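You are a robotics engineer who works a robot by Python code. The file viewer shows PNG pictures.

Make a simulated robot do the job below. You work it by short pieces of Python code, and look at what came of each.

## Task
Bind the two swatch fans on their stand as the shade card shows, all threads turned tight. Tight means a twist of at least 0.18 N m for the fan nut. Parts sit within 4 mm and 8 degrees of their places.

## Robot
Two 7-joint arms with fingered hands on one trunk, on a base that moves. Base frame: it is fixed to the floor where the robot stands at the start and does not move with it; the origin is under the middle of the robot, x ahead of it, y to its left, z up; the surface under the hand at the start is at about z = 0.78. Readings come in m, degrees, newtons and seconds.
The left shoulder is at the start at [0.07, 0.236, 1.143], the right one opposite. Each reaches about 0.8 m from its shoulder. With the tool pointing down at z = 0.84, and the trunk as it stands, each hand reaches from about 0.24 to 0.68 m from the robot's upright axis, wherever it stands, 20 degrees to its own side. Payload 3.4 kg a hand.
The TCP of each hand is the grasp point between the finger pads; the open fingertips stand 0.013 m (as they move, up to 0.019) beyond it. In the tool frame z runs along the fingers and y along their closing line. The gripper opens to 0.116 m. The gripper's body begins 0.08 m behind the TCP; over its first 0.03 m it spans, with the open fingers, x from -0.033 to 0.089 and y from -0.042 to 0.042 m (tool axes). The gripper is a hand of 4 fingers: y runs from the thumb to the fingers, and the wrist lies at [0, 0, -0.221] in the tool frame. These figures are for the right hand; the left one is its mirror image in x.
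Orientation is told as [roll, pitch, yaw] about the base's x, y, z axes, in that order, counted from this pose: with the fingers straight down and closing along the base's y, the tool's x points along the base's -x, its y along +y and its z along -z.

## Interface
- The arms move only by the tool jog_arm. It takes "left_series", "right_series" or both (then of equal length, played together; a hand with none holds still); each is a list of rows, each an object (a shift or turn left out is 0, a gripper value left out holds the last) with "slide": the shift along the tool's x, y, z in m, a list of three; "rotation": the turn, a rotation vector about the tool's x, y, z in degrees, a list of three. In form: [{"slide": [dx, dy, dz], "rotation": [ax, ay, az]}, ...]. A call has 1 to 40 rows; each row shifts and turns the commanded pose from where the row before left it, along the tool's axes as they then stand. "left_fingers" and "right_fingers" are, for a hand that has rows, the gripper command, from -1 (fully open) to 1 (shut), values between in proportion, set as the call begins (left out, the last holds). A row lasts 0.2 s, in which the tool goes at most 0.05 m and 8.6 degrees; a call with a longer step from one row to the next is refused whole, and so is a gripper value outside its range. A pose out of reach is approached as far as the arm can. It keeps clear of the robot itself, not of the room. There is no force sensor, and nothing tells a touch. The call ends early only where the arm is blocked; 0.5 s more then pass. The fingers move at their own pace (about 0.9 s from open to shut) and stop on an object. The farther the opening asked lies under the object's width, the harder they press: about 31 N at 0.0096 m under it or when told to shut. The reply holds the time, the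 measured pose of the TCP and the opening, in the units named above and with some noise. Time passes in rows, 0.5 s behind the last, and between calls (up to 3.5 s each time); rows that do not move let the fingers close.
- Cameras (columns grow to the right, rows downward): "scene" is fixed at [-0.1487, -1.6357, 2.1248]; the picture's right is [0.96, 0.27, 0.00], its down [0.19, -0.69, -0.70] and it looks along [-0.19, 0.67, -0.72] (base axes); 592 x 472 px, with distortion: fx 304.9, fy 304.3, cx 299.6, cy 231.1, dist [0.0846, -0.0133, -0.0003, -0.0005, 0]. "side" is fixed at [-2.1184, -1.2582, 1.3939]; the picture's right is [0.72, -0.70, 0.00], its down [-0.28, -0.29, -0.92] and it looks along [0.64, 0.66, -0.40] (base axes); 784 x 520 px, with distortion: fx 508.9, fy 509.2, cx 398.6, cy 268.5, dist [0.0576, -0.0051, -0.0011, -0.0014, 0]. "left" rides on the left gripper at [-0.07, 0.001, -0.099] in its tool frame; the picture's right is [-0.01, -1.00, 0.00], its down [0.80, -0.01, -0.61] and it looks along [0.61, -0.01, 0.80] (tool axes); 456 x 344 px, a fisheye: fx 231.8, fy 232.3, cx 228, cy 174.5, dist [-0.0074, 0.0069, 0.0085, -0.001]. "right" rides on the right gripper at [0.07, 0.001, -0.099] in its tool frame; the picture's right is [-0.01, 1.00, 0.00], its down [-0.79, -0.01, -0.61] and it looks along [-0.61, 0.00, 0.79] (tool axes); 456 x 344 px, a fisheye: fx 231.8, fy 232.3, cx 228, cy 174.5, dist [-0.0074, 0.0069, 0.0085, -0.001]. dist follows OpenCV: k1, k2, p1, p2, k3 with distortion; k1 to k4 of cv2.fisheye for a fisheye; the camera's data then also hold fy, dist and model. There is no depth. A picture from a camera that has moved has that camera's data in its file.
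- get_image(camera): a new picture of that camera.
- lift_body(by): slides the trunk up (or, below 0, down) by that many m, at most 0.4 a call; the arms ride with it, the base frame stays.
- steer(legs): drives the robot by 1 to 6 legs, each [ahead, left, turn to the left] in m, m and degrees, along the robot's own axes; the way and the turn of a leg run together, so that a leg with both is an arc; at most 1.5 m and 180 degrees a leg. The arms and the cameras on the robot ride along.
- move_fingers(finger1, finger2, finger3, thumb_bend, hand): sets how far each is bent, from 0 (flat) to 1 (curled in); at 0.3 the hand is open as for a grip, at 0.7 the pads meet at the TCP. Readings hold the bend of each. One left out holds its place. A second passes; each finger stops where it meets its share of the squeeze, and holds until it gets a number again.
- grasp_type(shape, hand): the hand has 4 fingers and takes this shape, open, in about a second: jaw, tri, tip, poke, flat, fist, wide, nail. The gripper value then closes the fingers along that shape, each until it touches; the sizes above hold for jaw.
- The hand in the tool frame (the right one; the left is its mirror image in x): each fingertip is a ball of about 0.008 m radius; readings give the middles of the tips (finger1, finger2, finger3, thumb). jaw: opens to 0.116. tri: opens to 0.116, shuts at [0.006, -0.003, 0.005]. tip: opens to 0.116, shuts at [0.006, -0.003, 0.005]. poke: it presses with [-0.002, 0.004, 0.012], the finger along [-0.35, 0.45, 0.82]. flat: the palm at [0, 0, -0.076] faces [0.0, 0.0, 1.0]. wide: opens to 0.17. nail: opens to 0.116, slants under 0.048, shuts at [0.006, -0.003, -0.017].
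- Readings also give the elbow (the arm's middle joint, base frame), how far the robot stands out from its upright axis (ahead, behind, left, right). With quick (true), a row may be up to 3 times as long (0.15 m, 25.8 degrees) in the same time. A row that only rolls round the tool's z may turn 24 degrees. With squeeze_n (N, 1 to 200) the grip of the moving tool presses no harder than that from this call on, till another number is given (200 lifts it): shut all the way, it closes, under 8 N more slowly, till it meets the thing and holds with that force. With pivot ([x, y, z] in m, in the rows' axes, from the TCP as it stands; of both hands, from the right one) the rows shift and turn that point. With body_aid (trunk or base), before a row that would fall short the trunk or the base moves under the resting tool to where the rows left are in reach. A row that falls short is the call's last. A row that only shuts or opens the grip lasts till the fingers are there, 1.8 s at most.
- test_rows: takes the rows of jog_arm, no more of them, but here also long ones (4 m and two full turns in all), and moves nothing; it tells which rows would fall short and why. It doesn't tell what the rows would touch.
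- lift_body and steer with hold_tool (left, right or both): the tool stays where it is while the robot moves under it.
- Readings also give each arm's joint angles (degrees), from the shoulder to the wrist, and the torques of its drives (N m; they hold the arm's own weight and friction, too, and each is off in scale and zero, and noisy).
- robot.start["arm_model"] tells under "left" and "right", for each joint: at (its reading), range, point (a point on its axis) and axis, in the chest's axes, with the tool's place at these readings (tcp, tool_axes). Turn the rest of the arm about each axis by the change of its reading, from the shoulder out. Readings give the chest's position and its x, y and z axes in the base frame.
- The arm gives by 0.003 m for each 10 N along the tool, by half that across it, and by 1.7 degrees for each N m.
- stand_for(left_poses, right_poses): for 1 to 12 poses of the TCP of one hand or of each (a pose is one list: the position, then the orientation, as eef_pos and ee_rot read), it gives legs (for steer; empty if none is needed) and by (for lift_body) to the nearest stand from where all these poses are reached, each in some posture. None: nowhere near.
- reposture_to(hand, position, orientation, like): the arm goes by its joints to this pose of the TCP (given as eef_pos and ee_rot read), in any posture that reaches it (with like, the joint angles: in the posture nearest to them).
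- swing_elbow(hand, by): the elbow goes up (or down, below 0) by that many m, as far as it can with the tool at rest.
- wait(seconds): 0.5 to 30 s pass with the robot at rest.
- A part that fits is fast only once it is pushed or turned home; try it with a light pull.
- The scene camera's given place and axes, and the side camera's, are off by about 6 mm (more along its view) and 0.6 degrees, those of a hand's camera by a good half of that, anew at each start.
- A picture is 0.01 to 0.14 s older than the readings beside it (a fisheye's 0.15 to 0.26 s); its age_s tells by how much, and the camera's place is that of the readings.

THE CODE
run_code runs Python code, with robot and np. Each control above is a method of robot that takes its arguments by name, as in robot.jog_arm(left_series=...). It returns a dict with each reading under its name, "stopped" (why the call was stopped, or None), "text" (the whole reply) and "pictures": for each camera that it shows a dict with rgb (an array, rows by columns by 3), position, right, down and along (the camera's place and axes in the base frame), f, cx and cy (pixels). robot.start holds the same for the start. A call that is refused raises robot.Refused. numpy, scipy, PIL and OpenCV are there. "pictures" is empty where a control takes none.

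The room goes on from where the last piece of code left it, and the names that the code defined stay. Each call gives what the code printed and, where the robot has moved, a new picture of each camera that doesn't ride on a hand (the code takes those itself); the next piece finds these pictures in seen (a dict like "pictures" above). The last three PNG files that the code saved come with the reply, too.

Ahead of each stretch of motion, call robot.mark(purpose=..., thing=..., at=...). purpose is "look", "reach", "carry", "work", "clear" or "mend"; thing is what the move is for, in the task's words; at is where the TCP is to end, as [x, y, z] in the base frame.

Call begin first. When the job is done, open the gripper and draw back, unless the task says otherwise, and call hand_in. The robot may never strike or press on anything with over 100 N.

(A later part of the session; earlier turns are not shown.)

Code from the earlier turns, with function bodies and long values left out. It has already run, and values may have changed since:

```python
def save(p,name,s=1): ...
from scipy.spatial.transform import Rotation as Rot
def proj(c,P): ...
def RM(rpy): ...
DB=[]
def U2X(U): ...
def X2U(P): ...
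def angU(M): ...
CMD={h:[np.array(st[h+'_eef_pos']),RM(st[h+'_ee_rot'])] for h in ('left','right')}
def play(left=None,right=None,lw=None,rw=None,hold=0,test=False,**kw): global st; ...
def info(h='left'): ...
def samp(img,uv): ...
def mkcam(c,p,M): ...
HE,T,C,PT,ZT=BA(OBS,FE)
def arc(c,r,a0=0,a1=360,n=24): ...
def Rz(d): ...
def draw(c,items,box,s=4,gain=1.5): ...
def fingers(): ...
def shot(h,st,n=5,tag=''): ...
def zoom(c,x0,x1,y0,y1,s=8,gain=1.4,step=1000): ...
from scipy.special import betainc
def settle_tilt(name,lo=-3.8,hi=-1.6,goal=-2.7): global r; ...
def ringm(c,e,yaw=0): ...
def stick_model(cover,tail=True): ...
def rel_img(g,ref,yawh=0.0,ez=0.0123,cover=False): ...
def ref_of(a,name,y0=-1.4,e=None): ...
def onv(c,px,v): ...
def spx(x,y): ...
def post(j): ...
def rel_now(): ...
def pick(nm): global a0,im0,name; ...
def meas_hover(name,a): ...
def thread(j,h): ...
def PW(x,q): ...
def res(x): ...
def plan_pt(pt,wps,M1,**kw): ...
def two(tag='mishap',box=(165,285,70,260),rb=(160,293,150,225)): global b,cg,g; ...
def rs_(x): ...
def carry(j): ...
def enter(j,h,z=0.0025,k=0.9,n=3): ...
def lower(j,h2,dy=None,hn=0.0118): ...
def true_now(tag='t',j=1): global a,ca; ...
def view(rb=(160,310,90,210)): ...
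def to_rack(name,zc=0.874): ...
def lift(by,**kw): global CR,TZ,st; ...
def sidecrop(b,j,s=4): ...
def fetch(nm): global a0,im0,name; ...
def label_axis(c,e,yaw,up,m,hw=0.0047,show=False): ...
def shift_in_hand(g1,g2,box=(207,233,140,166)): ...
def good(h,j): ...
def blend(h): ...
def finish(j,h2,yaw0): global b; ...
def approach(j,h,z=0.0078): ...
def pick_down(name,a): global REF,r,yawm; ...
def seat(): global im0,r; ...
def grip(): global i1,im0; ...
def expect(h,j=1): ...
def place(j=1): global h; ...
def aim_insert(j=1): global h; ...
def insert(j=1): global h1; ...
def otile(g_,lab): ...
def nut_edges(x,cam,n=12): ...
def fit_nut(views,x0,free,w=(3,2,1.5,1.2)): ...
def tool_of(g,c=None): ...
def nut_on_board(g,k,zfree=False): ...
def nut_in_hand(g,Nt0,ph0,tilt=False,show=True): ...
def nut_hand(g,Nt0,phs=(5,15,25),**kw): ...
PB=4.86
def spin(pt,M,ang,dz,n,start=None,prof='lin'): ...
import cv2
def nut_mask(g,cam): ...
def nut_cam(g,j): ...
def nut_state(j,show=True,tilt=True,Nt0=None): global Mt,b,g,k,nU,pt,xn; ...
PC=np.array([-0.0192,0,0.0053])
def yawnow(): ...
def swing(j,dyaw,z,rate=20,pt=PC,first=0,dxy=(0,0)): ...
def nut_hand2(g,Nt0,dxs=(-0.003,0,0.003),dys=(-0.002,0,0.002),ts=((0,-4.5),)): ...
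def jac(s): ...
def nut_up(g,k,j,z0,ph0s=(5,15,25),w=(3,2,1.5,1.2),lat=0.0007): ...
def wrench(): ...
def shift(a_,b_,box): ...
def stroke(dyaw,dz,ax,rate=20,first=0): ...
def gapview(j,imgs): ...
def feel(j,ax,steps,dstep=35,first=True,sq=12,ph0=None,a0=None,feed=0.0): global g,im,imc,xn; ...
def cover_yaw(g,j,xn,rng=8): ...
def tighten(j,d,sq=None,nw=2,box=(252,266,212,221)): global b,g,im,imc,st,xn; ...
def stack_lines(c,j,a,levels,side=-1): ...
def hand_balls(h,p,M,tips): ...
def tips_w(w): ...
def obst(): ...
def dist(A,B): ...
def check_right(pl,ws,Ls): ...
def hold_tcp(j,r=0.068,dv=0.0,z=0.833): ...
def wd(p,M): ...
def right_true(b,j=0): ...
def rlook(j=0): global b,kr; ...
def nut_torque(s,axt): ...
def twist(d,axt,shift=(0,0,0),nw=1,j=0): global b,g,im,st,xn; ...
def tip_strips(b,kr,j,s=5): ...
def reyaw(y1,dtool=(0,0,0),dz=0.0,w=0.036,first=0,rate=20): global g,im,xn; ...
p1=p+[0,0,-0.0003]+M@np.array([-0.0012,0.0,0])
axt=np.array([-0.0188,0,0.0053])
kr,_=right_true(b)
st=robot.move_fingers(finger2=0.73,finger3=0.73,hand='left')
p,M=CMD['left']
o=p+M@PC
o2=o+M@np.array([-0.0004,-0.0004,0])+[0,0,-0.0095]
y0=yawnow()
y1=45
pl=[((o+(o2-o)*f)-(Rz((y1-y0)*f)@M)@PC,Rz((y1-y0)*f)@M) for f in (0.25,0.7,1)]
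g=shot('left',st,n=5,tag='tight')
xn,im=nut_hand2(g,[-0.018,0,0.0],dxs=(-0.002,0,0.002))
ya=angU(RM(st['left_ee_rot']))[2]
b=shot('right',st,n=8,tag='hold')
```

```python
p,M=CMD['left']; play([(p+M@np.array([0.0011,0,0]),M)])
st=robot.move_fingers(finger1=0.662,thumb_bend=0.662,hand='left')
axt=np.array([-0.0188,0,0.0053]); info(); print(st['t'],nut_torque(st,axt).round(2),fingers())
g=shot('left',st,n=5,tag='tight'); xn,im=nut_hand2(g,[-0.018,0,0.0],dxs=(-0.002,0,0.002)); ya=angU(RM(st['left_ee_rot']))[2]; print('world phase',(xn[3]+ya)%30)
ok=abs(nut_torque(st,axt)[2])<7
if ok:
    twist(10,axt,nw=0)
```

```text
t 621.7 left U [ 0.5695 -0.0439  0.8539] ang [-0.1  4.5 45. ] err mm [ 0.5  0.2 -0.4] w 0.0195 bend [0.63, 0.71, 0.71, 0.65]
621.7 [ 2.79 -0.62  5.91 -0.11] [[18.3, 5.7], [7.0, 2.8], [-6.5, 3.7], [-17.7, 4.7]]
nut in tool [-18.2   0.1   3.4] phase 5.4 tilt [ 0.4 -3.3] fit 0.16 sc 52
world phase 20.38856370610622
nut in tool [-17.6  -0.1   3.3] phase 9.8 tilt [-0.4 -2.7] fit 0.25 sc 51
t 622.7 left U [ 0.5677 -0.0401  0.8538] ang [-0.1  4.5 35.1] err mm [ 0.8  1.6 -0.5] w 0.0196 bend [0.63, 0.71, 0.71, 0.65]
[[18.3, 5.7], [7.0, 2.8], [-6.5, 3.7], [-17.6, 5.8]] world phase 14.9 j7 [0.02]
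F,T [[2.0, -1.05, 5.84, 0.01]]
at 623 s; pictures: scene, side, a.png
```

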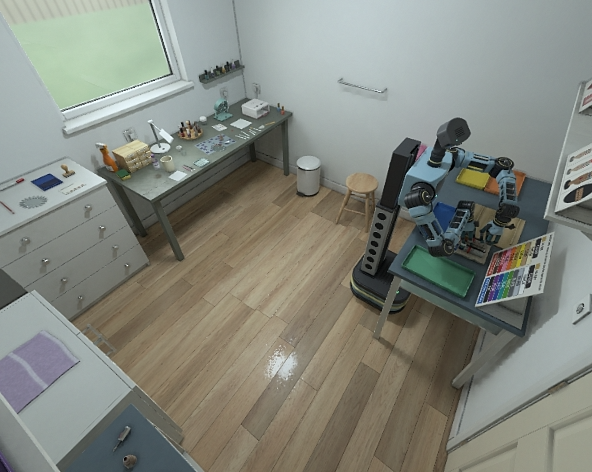

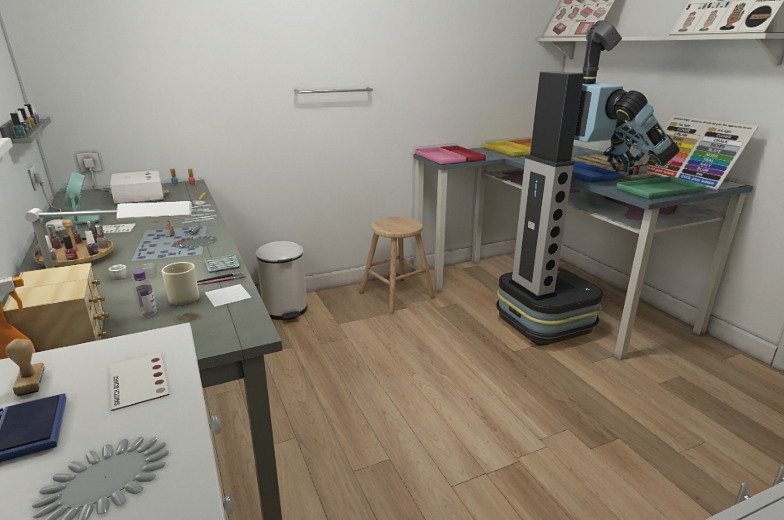

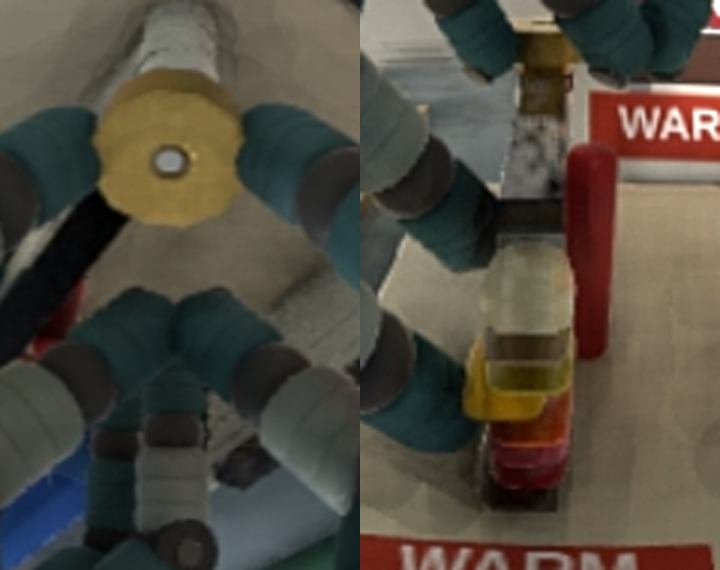

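```python
RR=[c for c in DB if c['hand']=='right']; LL=[c for c in DB if c['hand']=='left']
def overlay(b_,g_):
    kr_,_=right_true(b_); pt,Mt=tool_of(g_); o=max((nut_in_hand2(g_,np.array([-0.018,0,0.001]),ph,np.array([0,-4.])) for ph in (5,15,25)),key=lambda r:r[2])[0]
    nU=X2U(pt+Mt@o[:3]); T=X2U(pt+g_['tips']@Mt.T)+np.r_[post(0)[:2]-nU[:2],0.0003]; print('nut top',nU[2]+0.0003,'tips',T.round(4).tolist())
    it=[]
    for t in T[[0,3]]:
        d=U2X(t)-kr_['position']; d/=np.linalg.norm(d); e1=np.cross(d,[0,0,1]); e1/=np.linalg.norm(e1); e2=np.cross(d,e1); an=np.linspace(0,6.28,24)
        it.append((proj(kr_,U2X(t)+0.008*(np.cos(an)[:,None]*e1+np.sin(an)[:,None]*e2)),(255,255,0)))
    for z,r in ((0.8505,0.0128),(0.8414,0.0128)): it.append((proj(kr_,U2X(arc(np.r_[post(0)[:2],z],r,n=30)[:,:3])),(0,255,0)))
    return draw(b_,it,(180,275,215,285),7,2.0)[::-1,::-1]
save(np.vstack([overlay(RR[-2],LL[-3]),overlay(RR[-1],LL[-1])]),'a.png')
```

```text
right true-cmd [-3.3  0.2  1.4] ang [ -0.3 -24.    3.6] fit 0.17
[[-103.5, 13.6, 808.3], [-68.3, 12.8, 823.6], [-64.7, -44.4, 824.3], [-100.6, -46.5, 810.2]]
nut top 0.8510878163757329 tips [[0.5611, -0.01, 0.8462], [0.5485, -0.0523, 0.8511], [0.5582, -0.0617, 0.8501], [0.5997, -0.05, 0.8459]]
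right true-cmd [-3.5  0.1  1.2] ang [ -0.4 -24.1   3.6] fit 0.19
[[-103.7, 13.6, 808.1], [-68.4, 12.7, 823.4], [-64.9, -44.5, 824.2], [-100.8, -46.5, 810.1]]
nut top 0.8502934886958728 tips [[0.5691, -0.0161, 0.8468], [0.5447, -0.0471, 0.8528], [0.5526, -0.058, 0.8519], [0.5895, -0.0456, 0.8468]]
at 623 s; pictures: a.png
```

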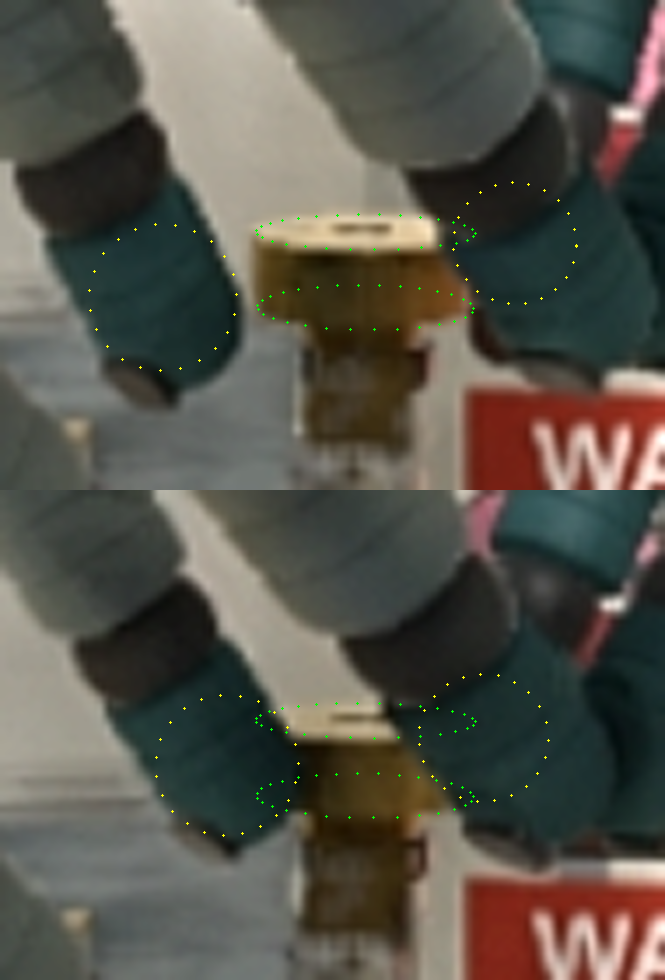

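```python
twist(20,axt,shift=(0,0,0.0008),nw=0)
kr,_=right_true(b); save(tip_strips(b,kr,0),'b.png',1.2)
```

```text
nut in tool [-18.3   0.4   2.4] phase 11.9 tilt [-1.  -7.4] fit 0.15 sc 40
t 623.8 left U [ 0.5637 -0.0368  0.855 ] ang [-0.2  4.5 15.1] err mm [-0.5 -1.  -0.1] w 0.0197 bend [0.63, 0.71, 0.71, 0.65]
[[18.3, 5.7], [7.0, 2.8], [-6.5, 3.7], [-17.6, 5.8]] world phase 27.0 j7 [0.01]
F,T [[1.2, -0.66, 5.19, 0.01]]
right true-cmd [-3.4  0.3  1. ] ang [ -0.6 -24.1   3.6] fit 0.19
[[-103.6, 13.8, 807.9], [-68.3, 12.9, 823.2], [-64.9, -44.3, 824.2], [-100.7, -46.3, 810.0]]
at 624 s; pictures: scene, side, a.png, b.png
```

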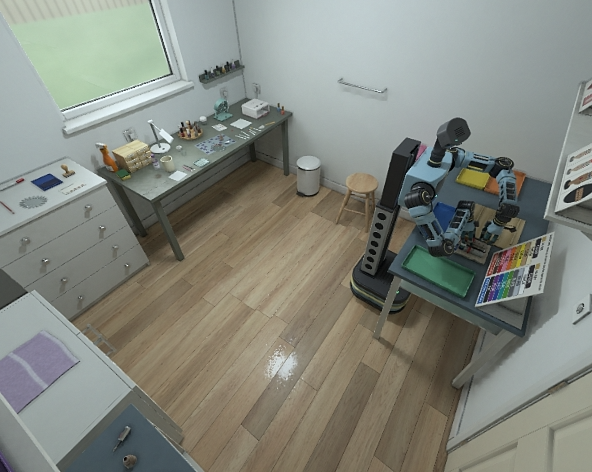

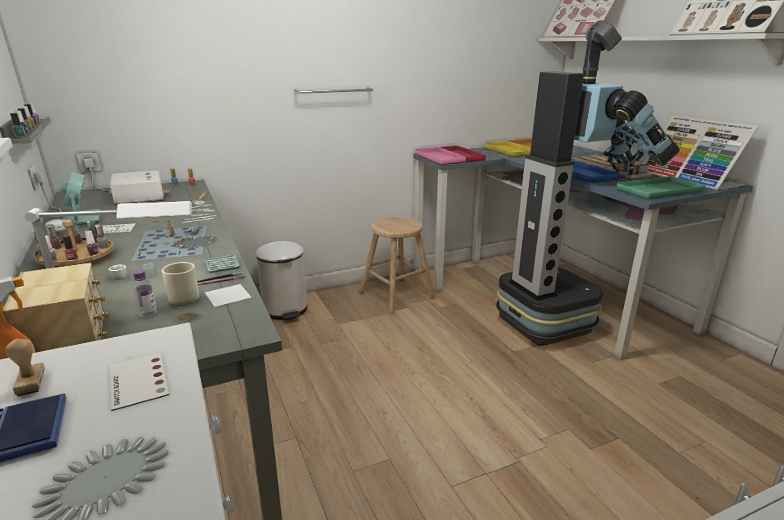

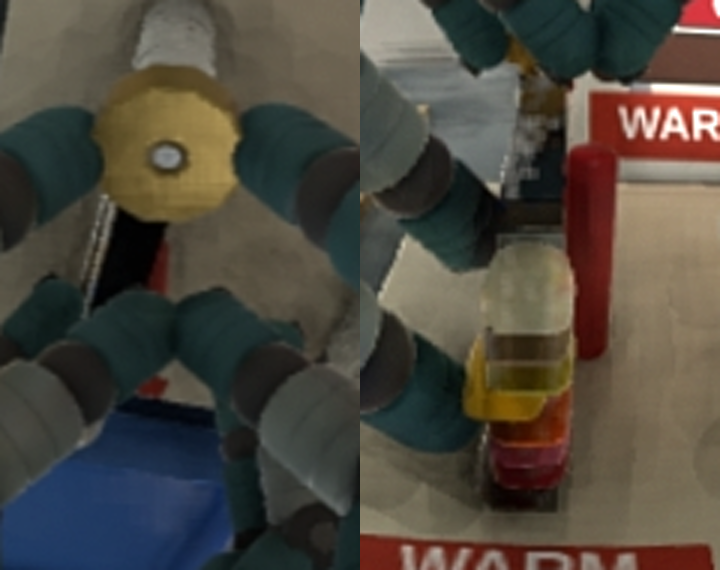

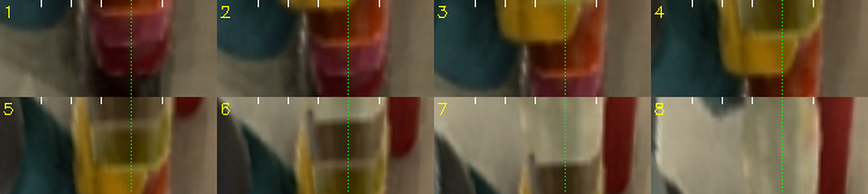

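```python
for i in range(3):
    ph_=xn[3]; twist(20,axt,nw=0); y=nut_torque(st,axt)
    if y[3]>0.12 or abs((xn[3]-ph_+15)%30-15)>5 or abs(y[2])>9: break
kr,_=right_true(b); save(tip_strips(b,kr,0),'b.png',1.2)
```

```text
nut in tool [-18.5   1.6   3.2] phase 13.2 tilt [ 5.9 -4. ] fit 0.16 sc 50
t 624.9 left U [ 0.5624 -0.0303  0.8551] ang [-0.   4.5 -4.9] err mm [-1.3 -0.8 -0. ] w 0.0197 bend [0.63, 0.71, 0.71, 0.65]
[[18.3, 5.7], [7.0, 2.8], [-6.5, 3.7], [-16.5, 6.0]] world phase 8.3 j7 [-0.04]
F,T [[0.18, 0.44, 6.34, 0.03]]
nut in tool [-18.    1.1   4.2] phase 11.7 tilt [ 0.8 -2.4] fit 0.20 sc 46
t 626.1 left U [ 0.5645 -0.0244  0.8548] ang [ -0.1   4.6 -24.9] err mm [-0.8 -0.9 -0.3] w 0.0197 bend [0.63, 0.71, 0.71, 0.65]
[[18.3, 5.7], [7.0, 2.8], [-6.5, 3.7], [-16.5, 6.0]] world phase 16.8 j7 [0.03]
F,T [[0.54, 0.06, 5.03, -0.03]]
nut in tool [-17.6   1.4   4.5] phase 10.5 tilt [ 0.4 -3.3] fit 0.14 sc 48
t 627.2 left U [ 0.5682 -0.019   0.855 ] ang [  0.1   4.4 -44.7] err mm [-0.7 -0.8 -0.1] w 0.0197 bend [0.63, 0.71, 0.71, 0.66]
[[18.3, 5.7], [7.0, 2.8], [-6.5, 3.7], [-15.4, 5.0]] world phase 25.8 j7 [0.02]
F,T [[-0.2, 1.04, 6.61, -0.03]]
right true-cmd [-3.6  0.4  1.3] ang [ -0.5 -24.1   3.6] fit 0.22
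[[-103.8, 13.9, 808.2], [-68.6, 13.0, 823.5], [-65.0, -44.2, 824.4], [-100.9, -46.3, 810.2]]
at 627 s; pictures: scene, side, a.png, b.png
```

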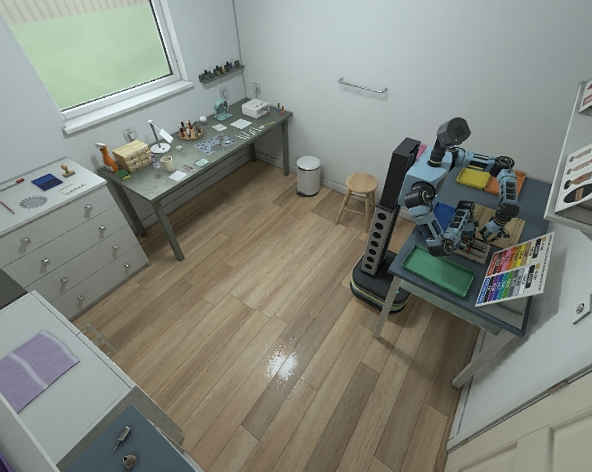

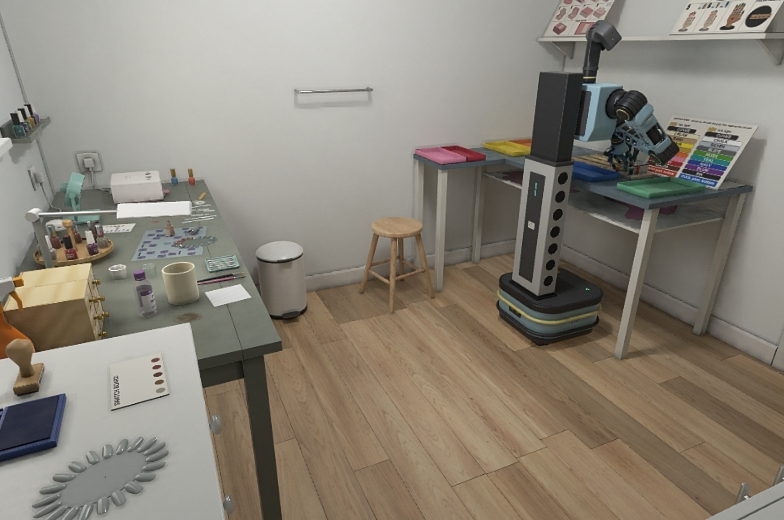

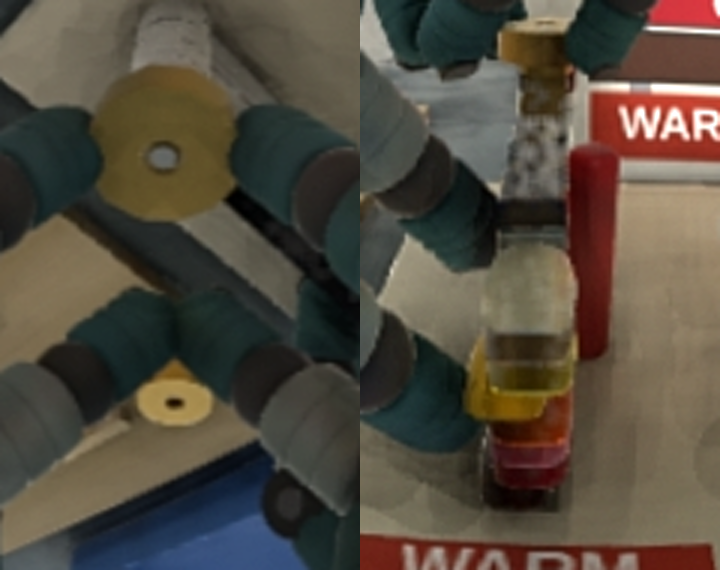

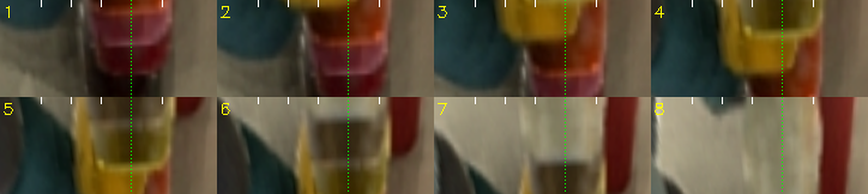

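```python
LL=[c for c in DB if c['hand']=='left' and c['tag'] in('nut','feel','tight')]
kL=mkcam(LL[-1],HE['left'][0],HE['left'][1])
def hole_tile(c):
    o=max((nut_in_hand2(c,np.array([-0.0185,0,z0]),ph,np.array([0,-4.])) for ph in (5,20) for z0 in (0.001,)),key=lambda r:r[2]); x_=o[0]
    Rm=Rot.from_euler('y',-PB,degrees=True).as_matrix(); s=np.arange(-0.005,0.00501,0.0001)
    Q=np.stack(np.broadcast_arrays(s[:,None],-s[None,:],0.0),-1)@Rm.T+x_[:3]; p=proj(kL,Q.reshape(-1,3)).reshape(len(s),len(s),2)
    im=samp(c['rgb'],p); blue=im[...,2]/(im.sum(-1)+1); w=np.clip(blue-0.27,0,None)*im[...,2]*(np.hypot(s[:,None],s[None,:])<0.0035)
    cx=(w*s[:,None]).sum()/max(w.sum(),1e-9); T=np.clip(im*1.4,0,255).astype(np.uint8).copy(); T[50,::4]=(0,255,0)
    return cx,o[2],T,angU(c['R'])[2]
out=[]
for i,c in enumerate(LL):
    if i<6: continue
    cx,sc,T,ya=hole_tile(c)
    if sc>44: cv2.putText(T,'%d'%i,(1,10),0,0.35,(255,255,255),1); out.append(T); print(i,c['tag'],'yaw %.0f'%ya,'depth %.2f'%(-cx*1e3/0.6),'sc %.0f'%sc,end=' | ')
while len(out)%10: out.append(out[0]*0)
save(np.vstack([np.hstack(out[i:i+10]) for i in range(0,len(out),10)]),'a.png')
```

```text
7 nut yaw 174 depth 2.83 sc 71 | 8 nut yaw 174 depth 2.74 sc 57 | 9 nut yaw -140 depth 2.36 sc 52 | 10 nut yaw 174 depth 2.20 sc 71 | 11 nut yaw -140 depth 2.19 sc 49 | 12 nut yaw 174 depth 1.81 sc 64 | 13 nut yaw -140 depth 0.91 sc 46 | 14 nut yaw 174 depth 0.82 sc 66 | 15 feel yaw 136 depth 1.13 sc 45 | 16 feel yaw 97 depth 0.86 sc 50 | 17 feel yaw 58 depth 0.81 sc 55 | 20 feel yaw -36 depth 0.89 sc 51 | 21 feel yaw -71 depth 0.67 sc 47 | 22 feel yaw -71 depth 0.59 sc 48 | 24 tight yaw -83 depth 1.17 sc 50 | 27 tight yaw 24 depth 0.52 sc 62 | 30 tight yaw 10 depth 1.27 sc 59 | 31 tight yaw 10 depth 1.24 sc 54 | 34 tight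 yaw 40 depth 0.63 sc 69 | 36 tight yaw 40 depth 0.73 sc 73 | 38 tight yaw 42 depth 0.75 sc 74 | 39 tight yaw -10 depth 0.69 sc 44 | 40 tight yaw -10 depth 0.96 sc 67 | 41 tight yaw -10 depth 0.89 sc 66 | 43 tight yaw 42 depth 0.42 sc 72 | 44 tight yaw -14 depth 0.75 sc 68 | 45 tight yaw 42 depth 0.47 sc 54 | 46 tight yaw 42 depth 0.58 sc 74 | 47 tight yaw 42 depth 0.53 sc 75 | 48 tight yaw 42 depth 0.52 sc 68 | 49 tight yaw 42 depth 0.57 sc 66 | 50 tight yaw 42 depth 0.54 sc 69 | 51 tight yaw 42 depth 0.54 sc 72 | 52 tight yaw 42 depth 0.61 sc 72 | 55 tight yaw 45 depth 0.53 sc 70 | 56 tight yaw 45 depth 0.37 sc 49 | 57 tight yaw 35 depth 0.40 sc 51 | 59 tight yaw -5 depth 0.65 sc 49 | 60 tight yaw -25 depth 0.18 sc 47 |
at 627 s; pictures: a.png
```

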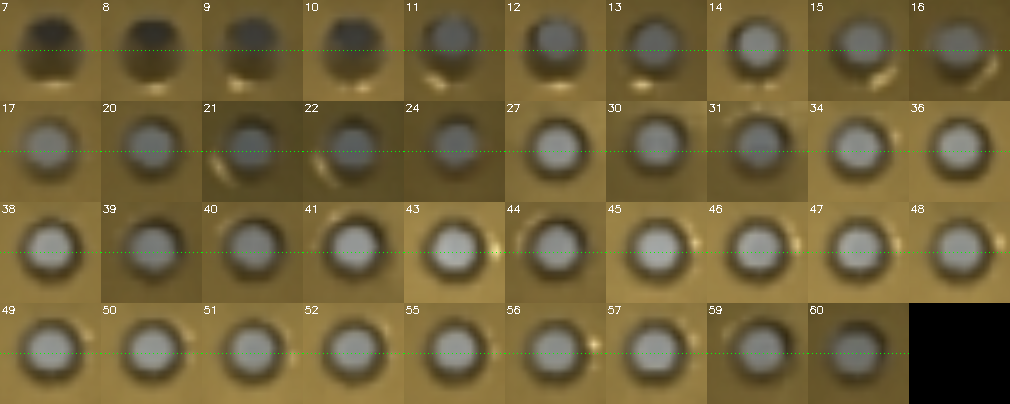

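```python
def regrip(y1,dz=0.0,dtool=(0,0,0),ztop=0.0,xtop=-0.0183,bend=0.662):
    global st,g,xn,im
    st=robot.move_fingers(finger1=0.575,thumb_bend=0.575,hand='left')
    y0=yawnow(); p,M=CMD['left']; o=p+M@PC; o2=o+M@np.array(dtool,float)+[0,0,dz]; n=max(2,int(np.ceil(abs(y1-y0)/19))+1)
    play([((o+(o2-o)*f)-(Rz((y1-y0)*f)@M)@PC,Rz((y1-y0)*f)@M) for f in betainc(1.5,1.5,np.arange(1,n+1)/n)],quick=True)
    g=shot('left',st,n=5,tag='tight'); xn,im=nut_hand2(g,[-0.018,0,0.0005],dxs=(-0.002,0,0.002)); ya=angU(RM(st['left_ee_rot']))[2]; print('world phase %.1f'%((xn[3]+ya)%30)); info()
    d=np.array([xn[0]-xtop,xn[1],xn[2]-ztop]); 
    if abs(d[0])>0.0008 or abs(d[1])>0.001 or abs(d[2])>0.0012:
        p,M=CMD['left']; play([(p+M@np.clip(d,-0.003,0.003),M)]); print('trim',(d*1e3).round(1))
    st=robot.move_fingers(finger1=bend,thumb_bend=bend,hand='left')
    g=shot('left',st,n=4,tag='tight'); xn,im=nut_hand2(g,[-0.018,0,0.001],dxs=(-0.002,0,0.002)); ya=angU(RM(st['left_ee_rot']))[2]; print('closed: world phase %.1f'%((xn[3]+ya)%30),nut_torque(st,axt).round(2),fingers())
regrip(50,dz=-0.0018)
if abs(nut_torque(st,axt)[2])<9:
    for i in range(4):
        ph_=xn[3]; twist(24,axt,nw=0); y=nut_torque(st,axt)
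        if y[3]>0.12 or abs((xn[3]-ph_+15)%30-15)>5.5 or abs(y[2])>9: break
kr,_=right_true(b); save(tip_strips(b,kr,0),'b.png',1.2)
```

```text
nut in tool [-18.3  -0.4  -0.2] phase 5.4 tilt [-0.5 -3.8] fit 0.20 sc 64
world phase 25.5
t 630.0 left U [ 0.5702 -0.0452  0.852 ] ang [ 0.1  4.8 50.1] err mm [-0.   0.6 -1.3] w 0.039 bend [0.57, 0.71, 0.71, 0.57]
nut in tool [-17.7   0.1   2.6] phase 5.2 tilt [ 1.2 -2.7] fit 0.18 sc 49
closed: world phase 25.1 [ 2.89  0.15  5.43 -0.13] [[18.1, 4.8], [7.0, 2.8], [-6.5, 3.7], [-16.7, 5.1]]
nut in tool [-19.    0.7   2. ] phase 11.2 tilt [ 1.1 -5.1] fit 0.14 sc 51
t 632.3 left U [ 0.5649 -0.0405  0.8534] ang [-0.1  4.7 26.1] err mm [-0.6 -0.7  0.1] w 0.0201 bend [0.63, 0.71, 0.71, 0.64]
[[18.1, 4.8], [7.0, 2.8], [-6.5, 3.7], [-16.7, 5.1]] world phase 7.3 j7 [0.01]
F,T [[2.17, -0.6, 3.67, 0.01]]
right true-cmd [-3.3  0.3  0.9] ang [ -0.6 -24.1   3.6] fit 0.20
[[-103.5, 13.8, 807.8], [-68.3, 12.9, 823.1], [-64.8, -44.3, 824.1], [-100.7, -46.3, 809.9]]
at 632 s; pictures: scene, side, a.png, b.png
```

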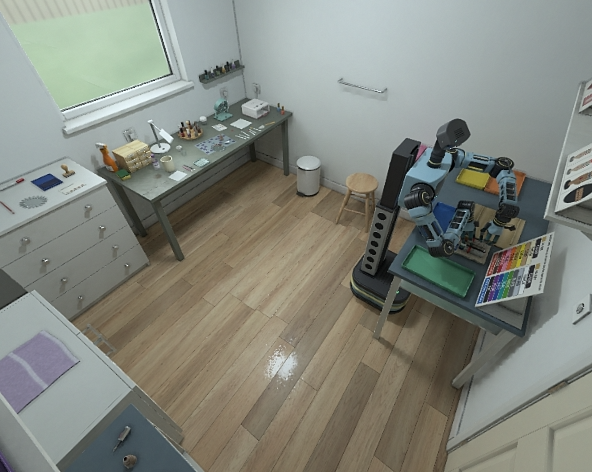

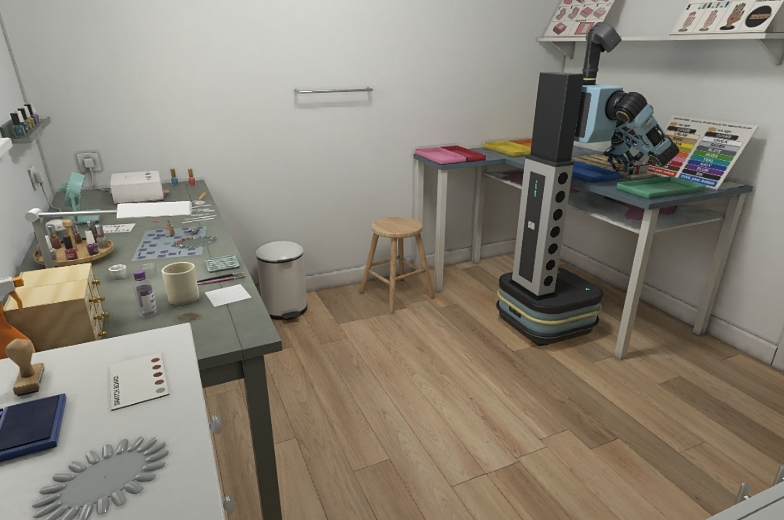

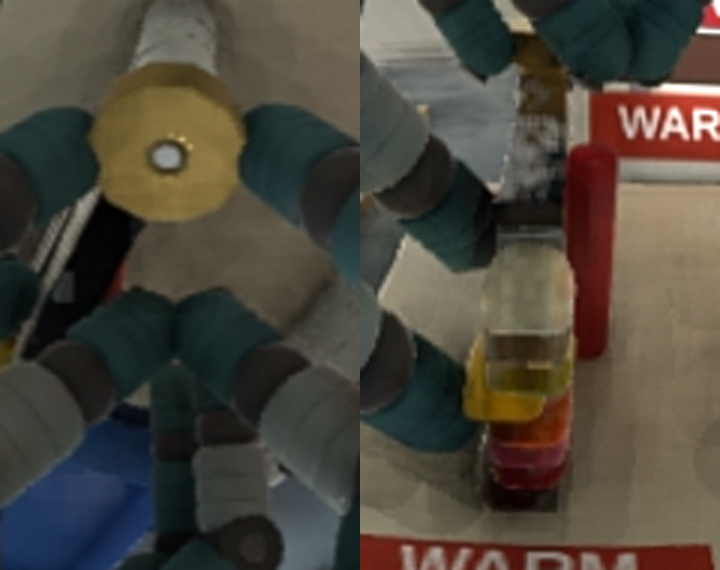

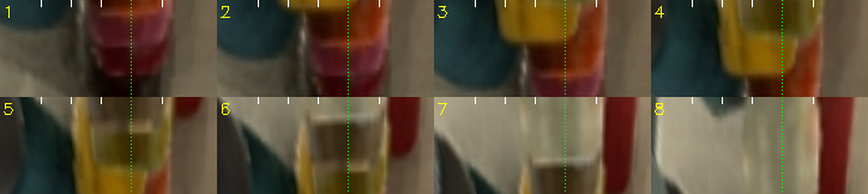

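```python
for i in range(3):
    ph_=xn[3]; twist(24,axt,nw=0); y=nut_torque(st,axt)
    if y[3]>0.12 or abs((xn[3]-ph_+15)%30-15)>5.5 or abs(y[2])>9: break
kr,_=right_true(b); save(tip_strips(b,kr,0),'b.png',1.2)
```

```text
nut in tool [-18.3   1.5   2.5] phase 11.4 tilt [ 2.7 -5.2] fit 0.22 sc 42
t 633.8 left U [ 0.5635 -0.0335  0.8531] ang [-0.2  4.6  2.1] err mm [-0.2 -1.1 -0.2] w 0.02 bend [0.63, 0.71, 0.71, 0.65]
[[18.1, 4.8], [7.0, 2.8], [-6.5, 3.7], [-16.7, 5.1]] world phase 13.5 j7 [0.0]
F,T [[-0.39, 0.52, 6.23, -0.01]]
nut in tool [-20.7   1.7   3.1] phase 20.4 tilt [ 1.2 -3.2] fit 0.18 sc 50
t 635.2 left U [ 0.563  -0.0252  0.8542] ang [ -0.2   4.6 -21.9] err mm [-2.  -0.3  0.9] w 0.0201 bend [0.63, 0.71, 0.71, 0.65]
[[18.1, 4.8], [7.0, 2.8], [-6.5, 3.7], [-16.7, 5.1]] world phase 28.5 j7 [-0.02]
F,T [[-6.41, 4.43, 8.92, -0.01]]
right true-cmd [-4.2  0.7  1.7] ang [ -0.5 -23.9   3.6] fit 0.23
[[-104.4, 14.2, 808.7], [-69.1, 13.3, 823.9], [-65.6, -43.9, 824.8], [-101.5, -46.0, 810.7]]
at 635 s; pictures: scene, side, a.png, b.png
```

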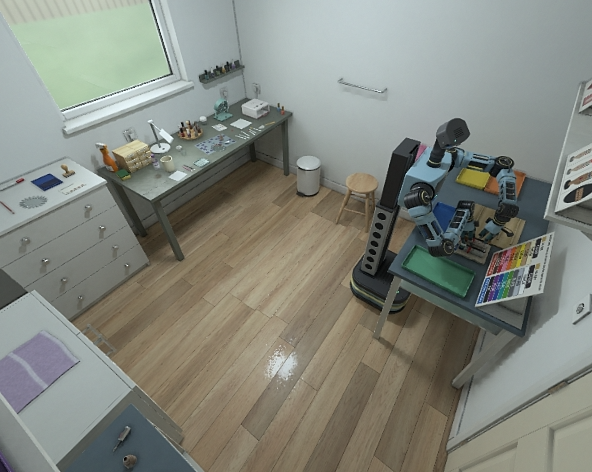

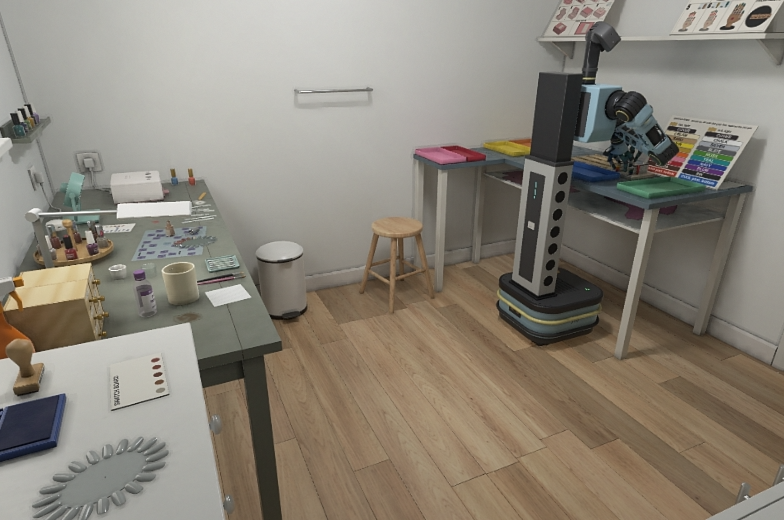

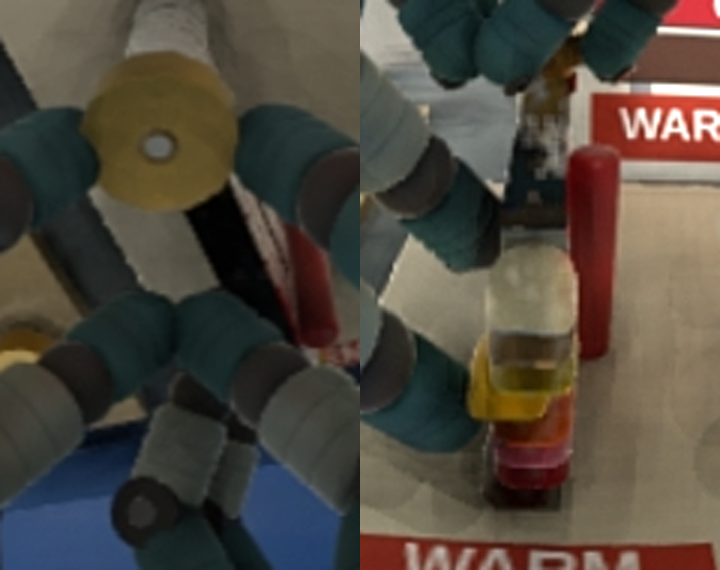

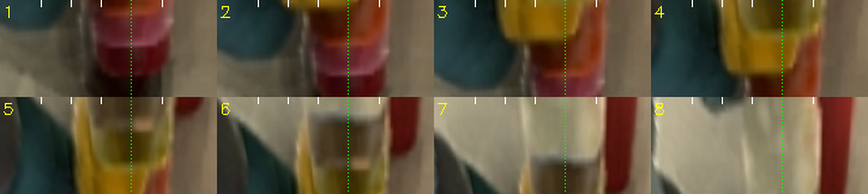

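```python
p,M=CMD['left']
reyaw(44,dtool=(0,0.0004,0),dz=0.0003,w=0.038,first=1)
```

```text
t 637.5 left U [ 0.5697 -0.0456  0.8517] ang [-0.1  4.9 44. ] err mm [ 0.7 -1.1 -1.9] w 0.0358 bend [0.57, 0.57, 0.57, 0.58]
nut in tool [-18.7   0.6  -0.1] phase 16.3 tilt [-1.1 -4.2] fit 0.19 sc 73
world phase 0.3
at 637 s; pictures: scene, side
```

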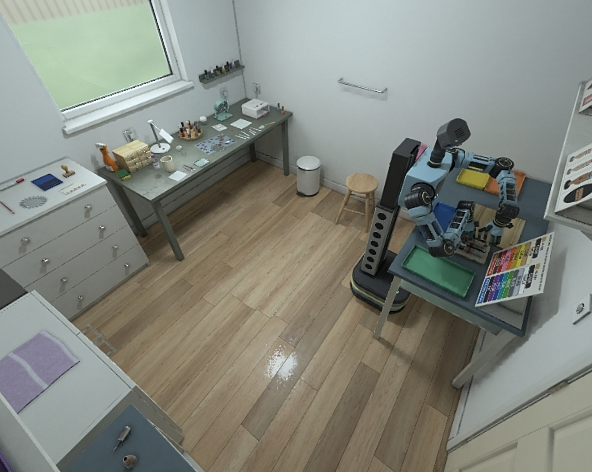

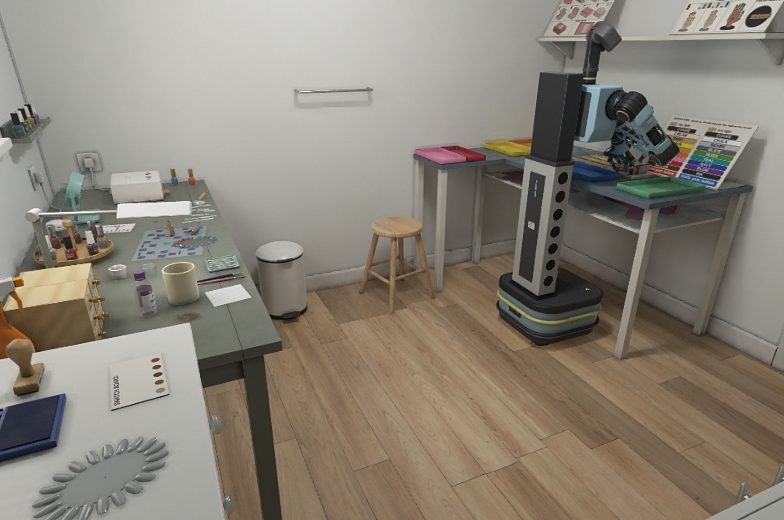

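```python
robot.mark(purpose='work',thing='fan nut',at=list(map(float,CMD['left'][0])))
axt=np.array([-0.0190,0.0003,0.0053])
play([tuple(CMD['left'])],lw=0.012,squeeze_n=18)
y=nut_torque(st,axt); print(st['t'],y.round(2),fingers())
g=shot('left',st,n=4,tag='tight'); xn,im=nut_hand2(g,[-0.018,0,0.001],dxs=(-0.002,0,0.002))
if abs(y[2])<8: twist(14,axt,nw=0)
```

```text
638.8 [-9.66  8.14 23.93  0.  ] [[7.1, -2.4], [7.0, 2.6], [-7.9, 2.1], [-6.9, 0.8]]
nut in tool [-19.2  -0.7   0.6] phase 21.0 tilt [-7.3 -0.7] fit 0.19 sc 27
at 639 s; pictures: scene, side
```

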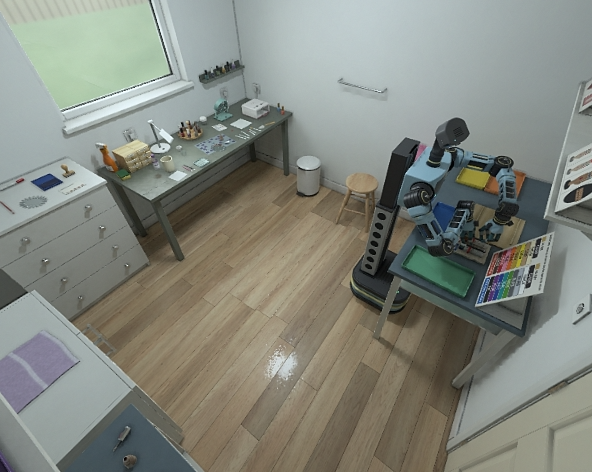

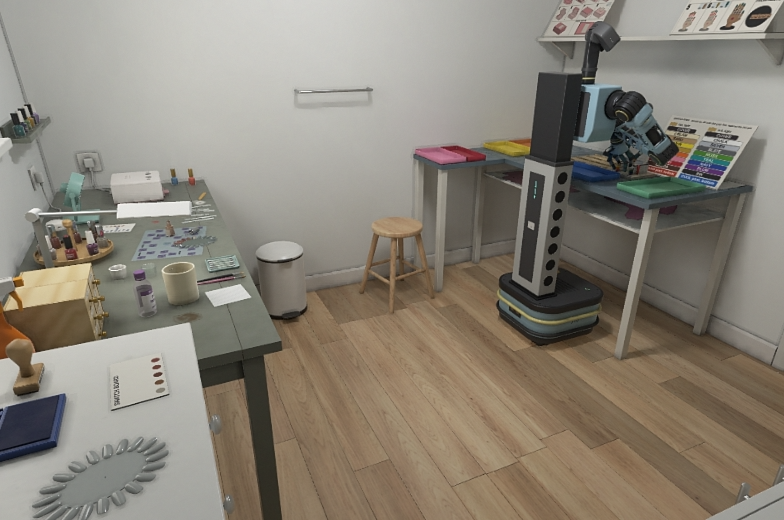

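```python
robot.mark(purpose='mend',thing='fan nut',at=list(map(float,CMD['left'][0])))
p,M=CMD['left']; pR,MR=CMD['right']; pR2=pR+U2X(np.array([0,0.0028,0]))
play(left=[(p+[0,0,0.010],M)]*4+[(p+[0,0,0.005],M),(p+[0,0,0.0005],M)],right=[(pR2,MR)],lw=0.038)
info(); wrench()
g=shot('left',st,n=5,tag='tight'); xn,im=nut_hand2(g,[-0.018,0,0.0],dxs=(-0.002,0,0.002)); ya=angU(RM(st['left_ee_rot']))[2]; print('world phase',(xn[3]+ya)%30)
rlook(); save(tip_strips(b,kr,0),'b.png',1.2)
```

```text
t 640.5 left U [ 0.5681 -0.0461  0.8514] ang [-0.   4.9 43.9] err mm [-0.9 -1.6 -2.7] w 0.0385 bend [0.57, 0.57, 0.57, 0.57]
F [0.2 0.7 0.2] j7 0.07
nut in tool [-19.1   1.    1.5] phase 23.3 tilt [-0.4 -3.7] fit 0.13 sc 77
world phase 7.240307591799464
t 640.5 right U [ 0.4964 -0.0332  0.82  ] ang [  0.  -23.9   3.1] err mm [0.7 0.2 0.3] w 0.046 bend [0.62, 0.65, 0.47, 0.48]
[7.47, -2.1, 4.35, 3.73, -0.23, -0.08, -0.07] L [9.15, -1.22, 7.28, -0.87, -0.06, -0.29, 0.07]
right true-cmd [-2.5 -0.3  0.5] ang [ -0.6 -24.    3.5] fit 0.22
[[-102.7, 16.0, 807.4], [-67.3, 13.7, 823.1], [-64.0, -42.1, 823.8], [-99.9, -44.1, 809.6]]
at 641 s; pictures: scene, side, a.png, b.png
```

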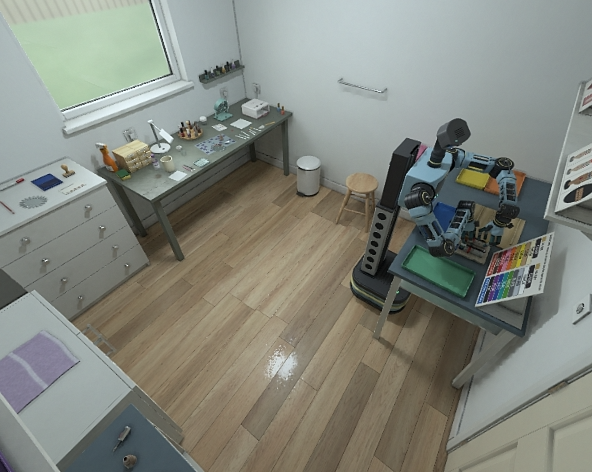

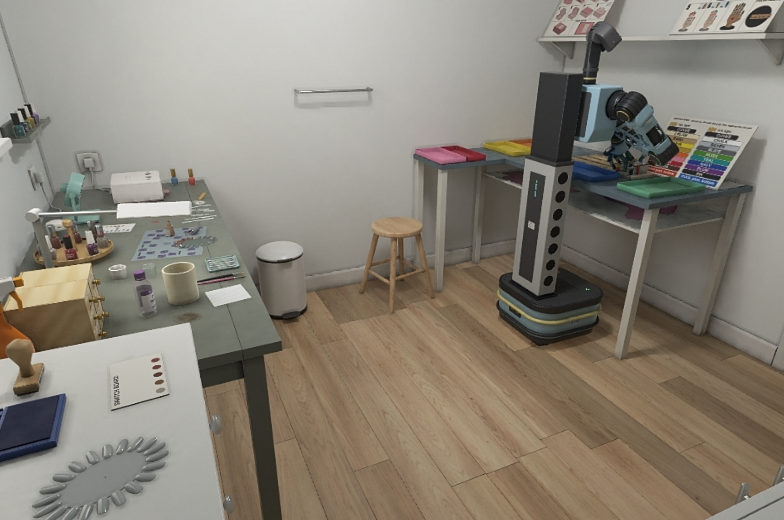

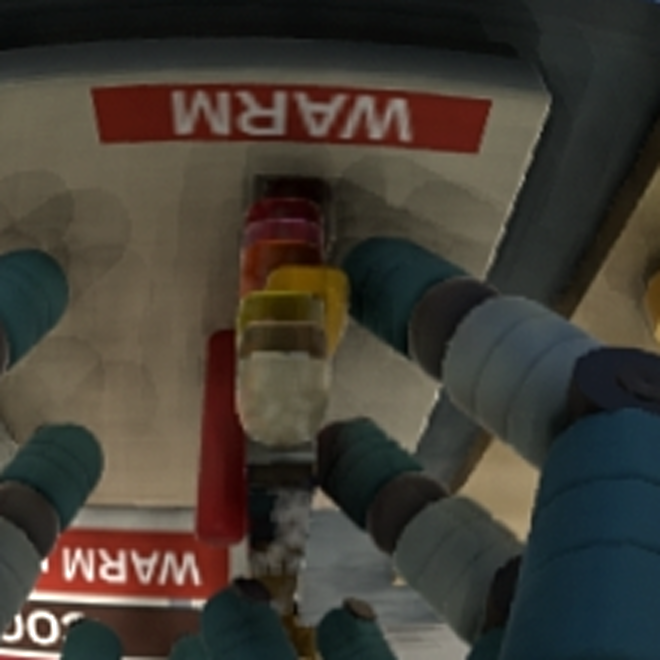

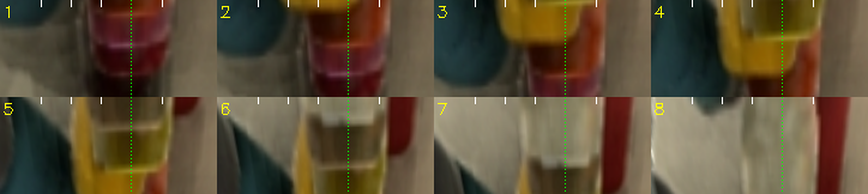

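```python
robot.mark(purpose='work',thing='fan nut',at=list(map(float,CMD['left'][0])))
p,M=CMD['left']; pR,MR=CMD['right']
play(left=[(p+M@np.array([-0.0007,0.0008,0.0013]),M)],right=[(pR+U2X(np.array([0,0.0009,0])),MR)])
g=shot('left',st,n=4,tag='tight'); xn,im=nut_hand2(g,[-0.018,0,0.0],dxs=(-0.002,0,0.002))
axt=np.array([-0.0188,0.0,0.0053])
play([tuple(CMD['left'])],lw=0.012,squeeze_n=12)
y=nut_torque(st,axt); print(st['t'],y.round(2),fingers())
g=shot('left',st,n=4,tag='tight'); xn,im=nut_hand2(g,[-0.018,0,0.001],dxs=(-0.002,0,0.002))
if abs(y[2])<8: twist(12,axt,nw=0)
```

```text
nut in tool [-18.2   0.6  -0.8] phase 24.5 tilt [-0.9 -3.9] fit 0.13 sc 76
642.9 [ 1.04  0.15 -1.41 -0.1 ] [[17.5, 3.1], [5.9, 0.4], [-5.9, -0.1], [-17.0, 4.1]]
nut in tool [-17.9   0.2  -1. ] phase 23.8 tilt [-1.2 -4. ] fit 0.16 sc 59
nut in tool [-22.4  -0.4  -6.8] phase 24.9 tilt [0.4 2.3] fit 0.10 sc 25
t 643.9 left U [ 0.5651 -0.0418  0.8602] ang [-0.4  4.2 32.2] err mm [-1.5 -1.3  7.4] w 0.0149 bend [0.69, 0.72, 0.72, 0.65]
[[10.3, 2.5], [5.0, 1.2], [-4.7, 1.4], [-9.6, 1.9]] world phase 27.1 j7 [-0.07]
F,T [[-2.28, -0.04, 22.38, 0.05]]
at 644 s; pictures: scene, side, a.png
```

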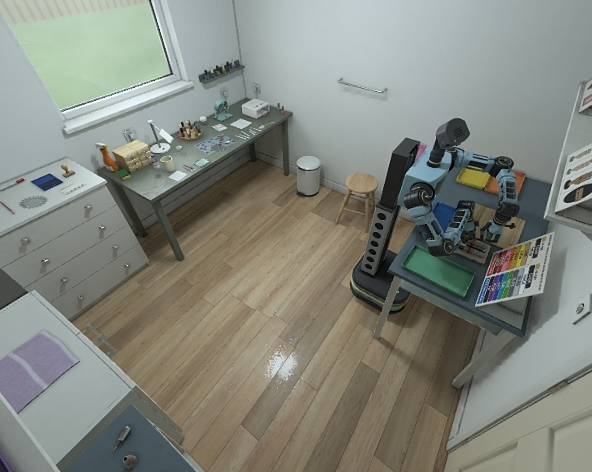

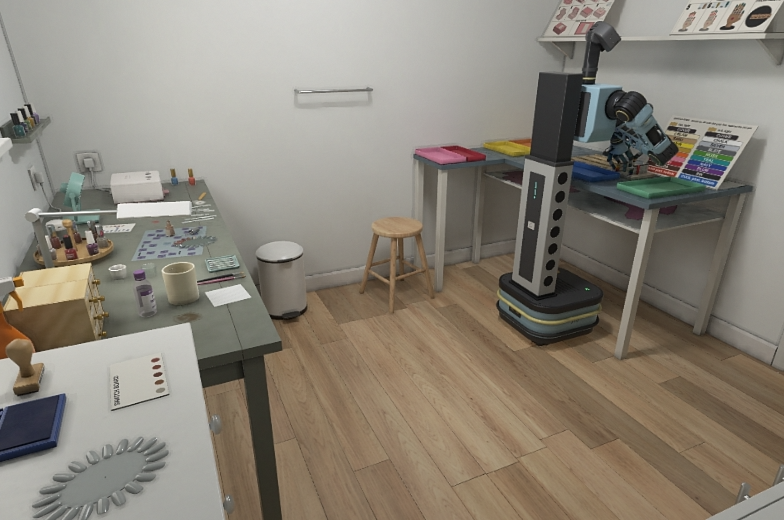

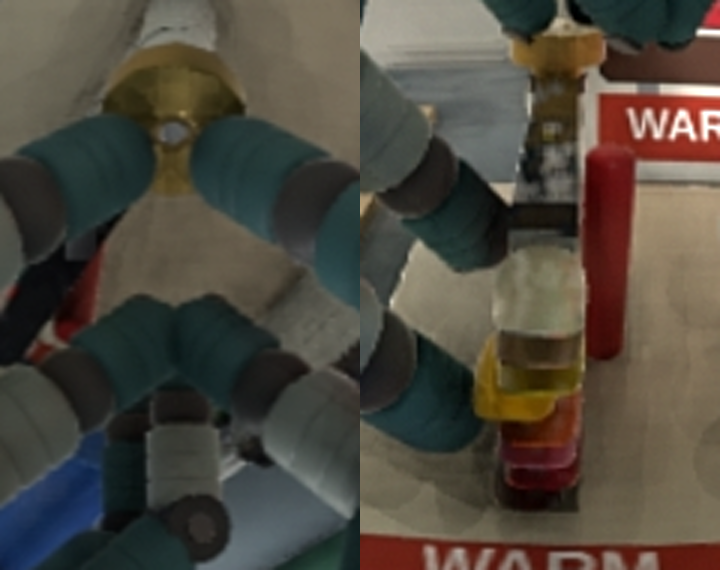

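```python
print(st['right_joint torques'])
robot.mark(purpose='mend',thing='fan nut',at=list(map(float,CMD['left'][0])))
p,M=CMD['left']
play(left=[(p+[0,0,0.010],M)]*4+[(p+[0,0,0.005],M),(p+[0,0,0.0005],M)],lw=0.038)
info(); wrench()
g=shot('left',st,n=5,tag='tight'); xn,im=nut_hand2(g,[-0.018,0,0.0],dxs=(-0.002,0,0.002)); ya=angU(RM(st['left_ee_rot']))[2]; print('world phase',(xn[3]+ya)%30)
rlook(); save(tip_strips(b,kr,0),'b.png',1.2); print(hole_tile(g)[0]/-0.6e-3)
```

```text
[8.08, -1.95, 4.88, 3.52, -0.24, -0.11, -0.11]
t 645.6 left U [ 0.5659 -0.0412  0.8518] ang [-0.1  4.8 32.1] err mm [-0.6 -0.7 -1.5] w 0.038 bend [0.57, 0.57, 0.57, 0.57]
F [0.3 0.7 0.6] j7 0.08
nut in tool [-18.1   0.2   2.4] phase 26.6 tilt [-0.4 -3.9] fit 0.15 sc 69
world phase 28.713902989740387
t 645.6 right U [ 0.4971 -0.0327  0.8205] ang [  0.  -23.9   3.1] err mm [ 1.5 -0.2  0.8] w 0.0459 bend [0.62, 0.65, 0.47, 0.48]
[7.52, -1.96, 4.37, 3.79, -0.27, -0.1, -0.08] L [9.25, -1.08, 6.87, -0.47, -0.05, -0.29, 0.08]
right true-cmd [-3.1 -0.3  1.2] ang [ -0.3 -24.    3.6] fit 0.22
[[-103.3, 16.8, 808.2], [-68.2, 15.7, 823.8], [-64.5, -41.2, 824.2], [-100.4, -43.3, 810.0]]
0.14014154163701376
at 646 s; pictures: scene, side, a.png, b.png
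```

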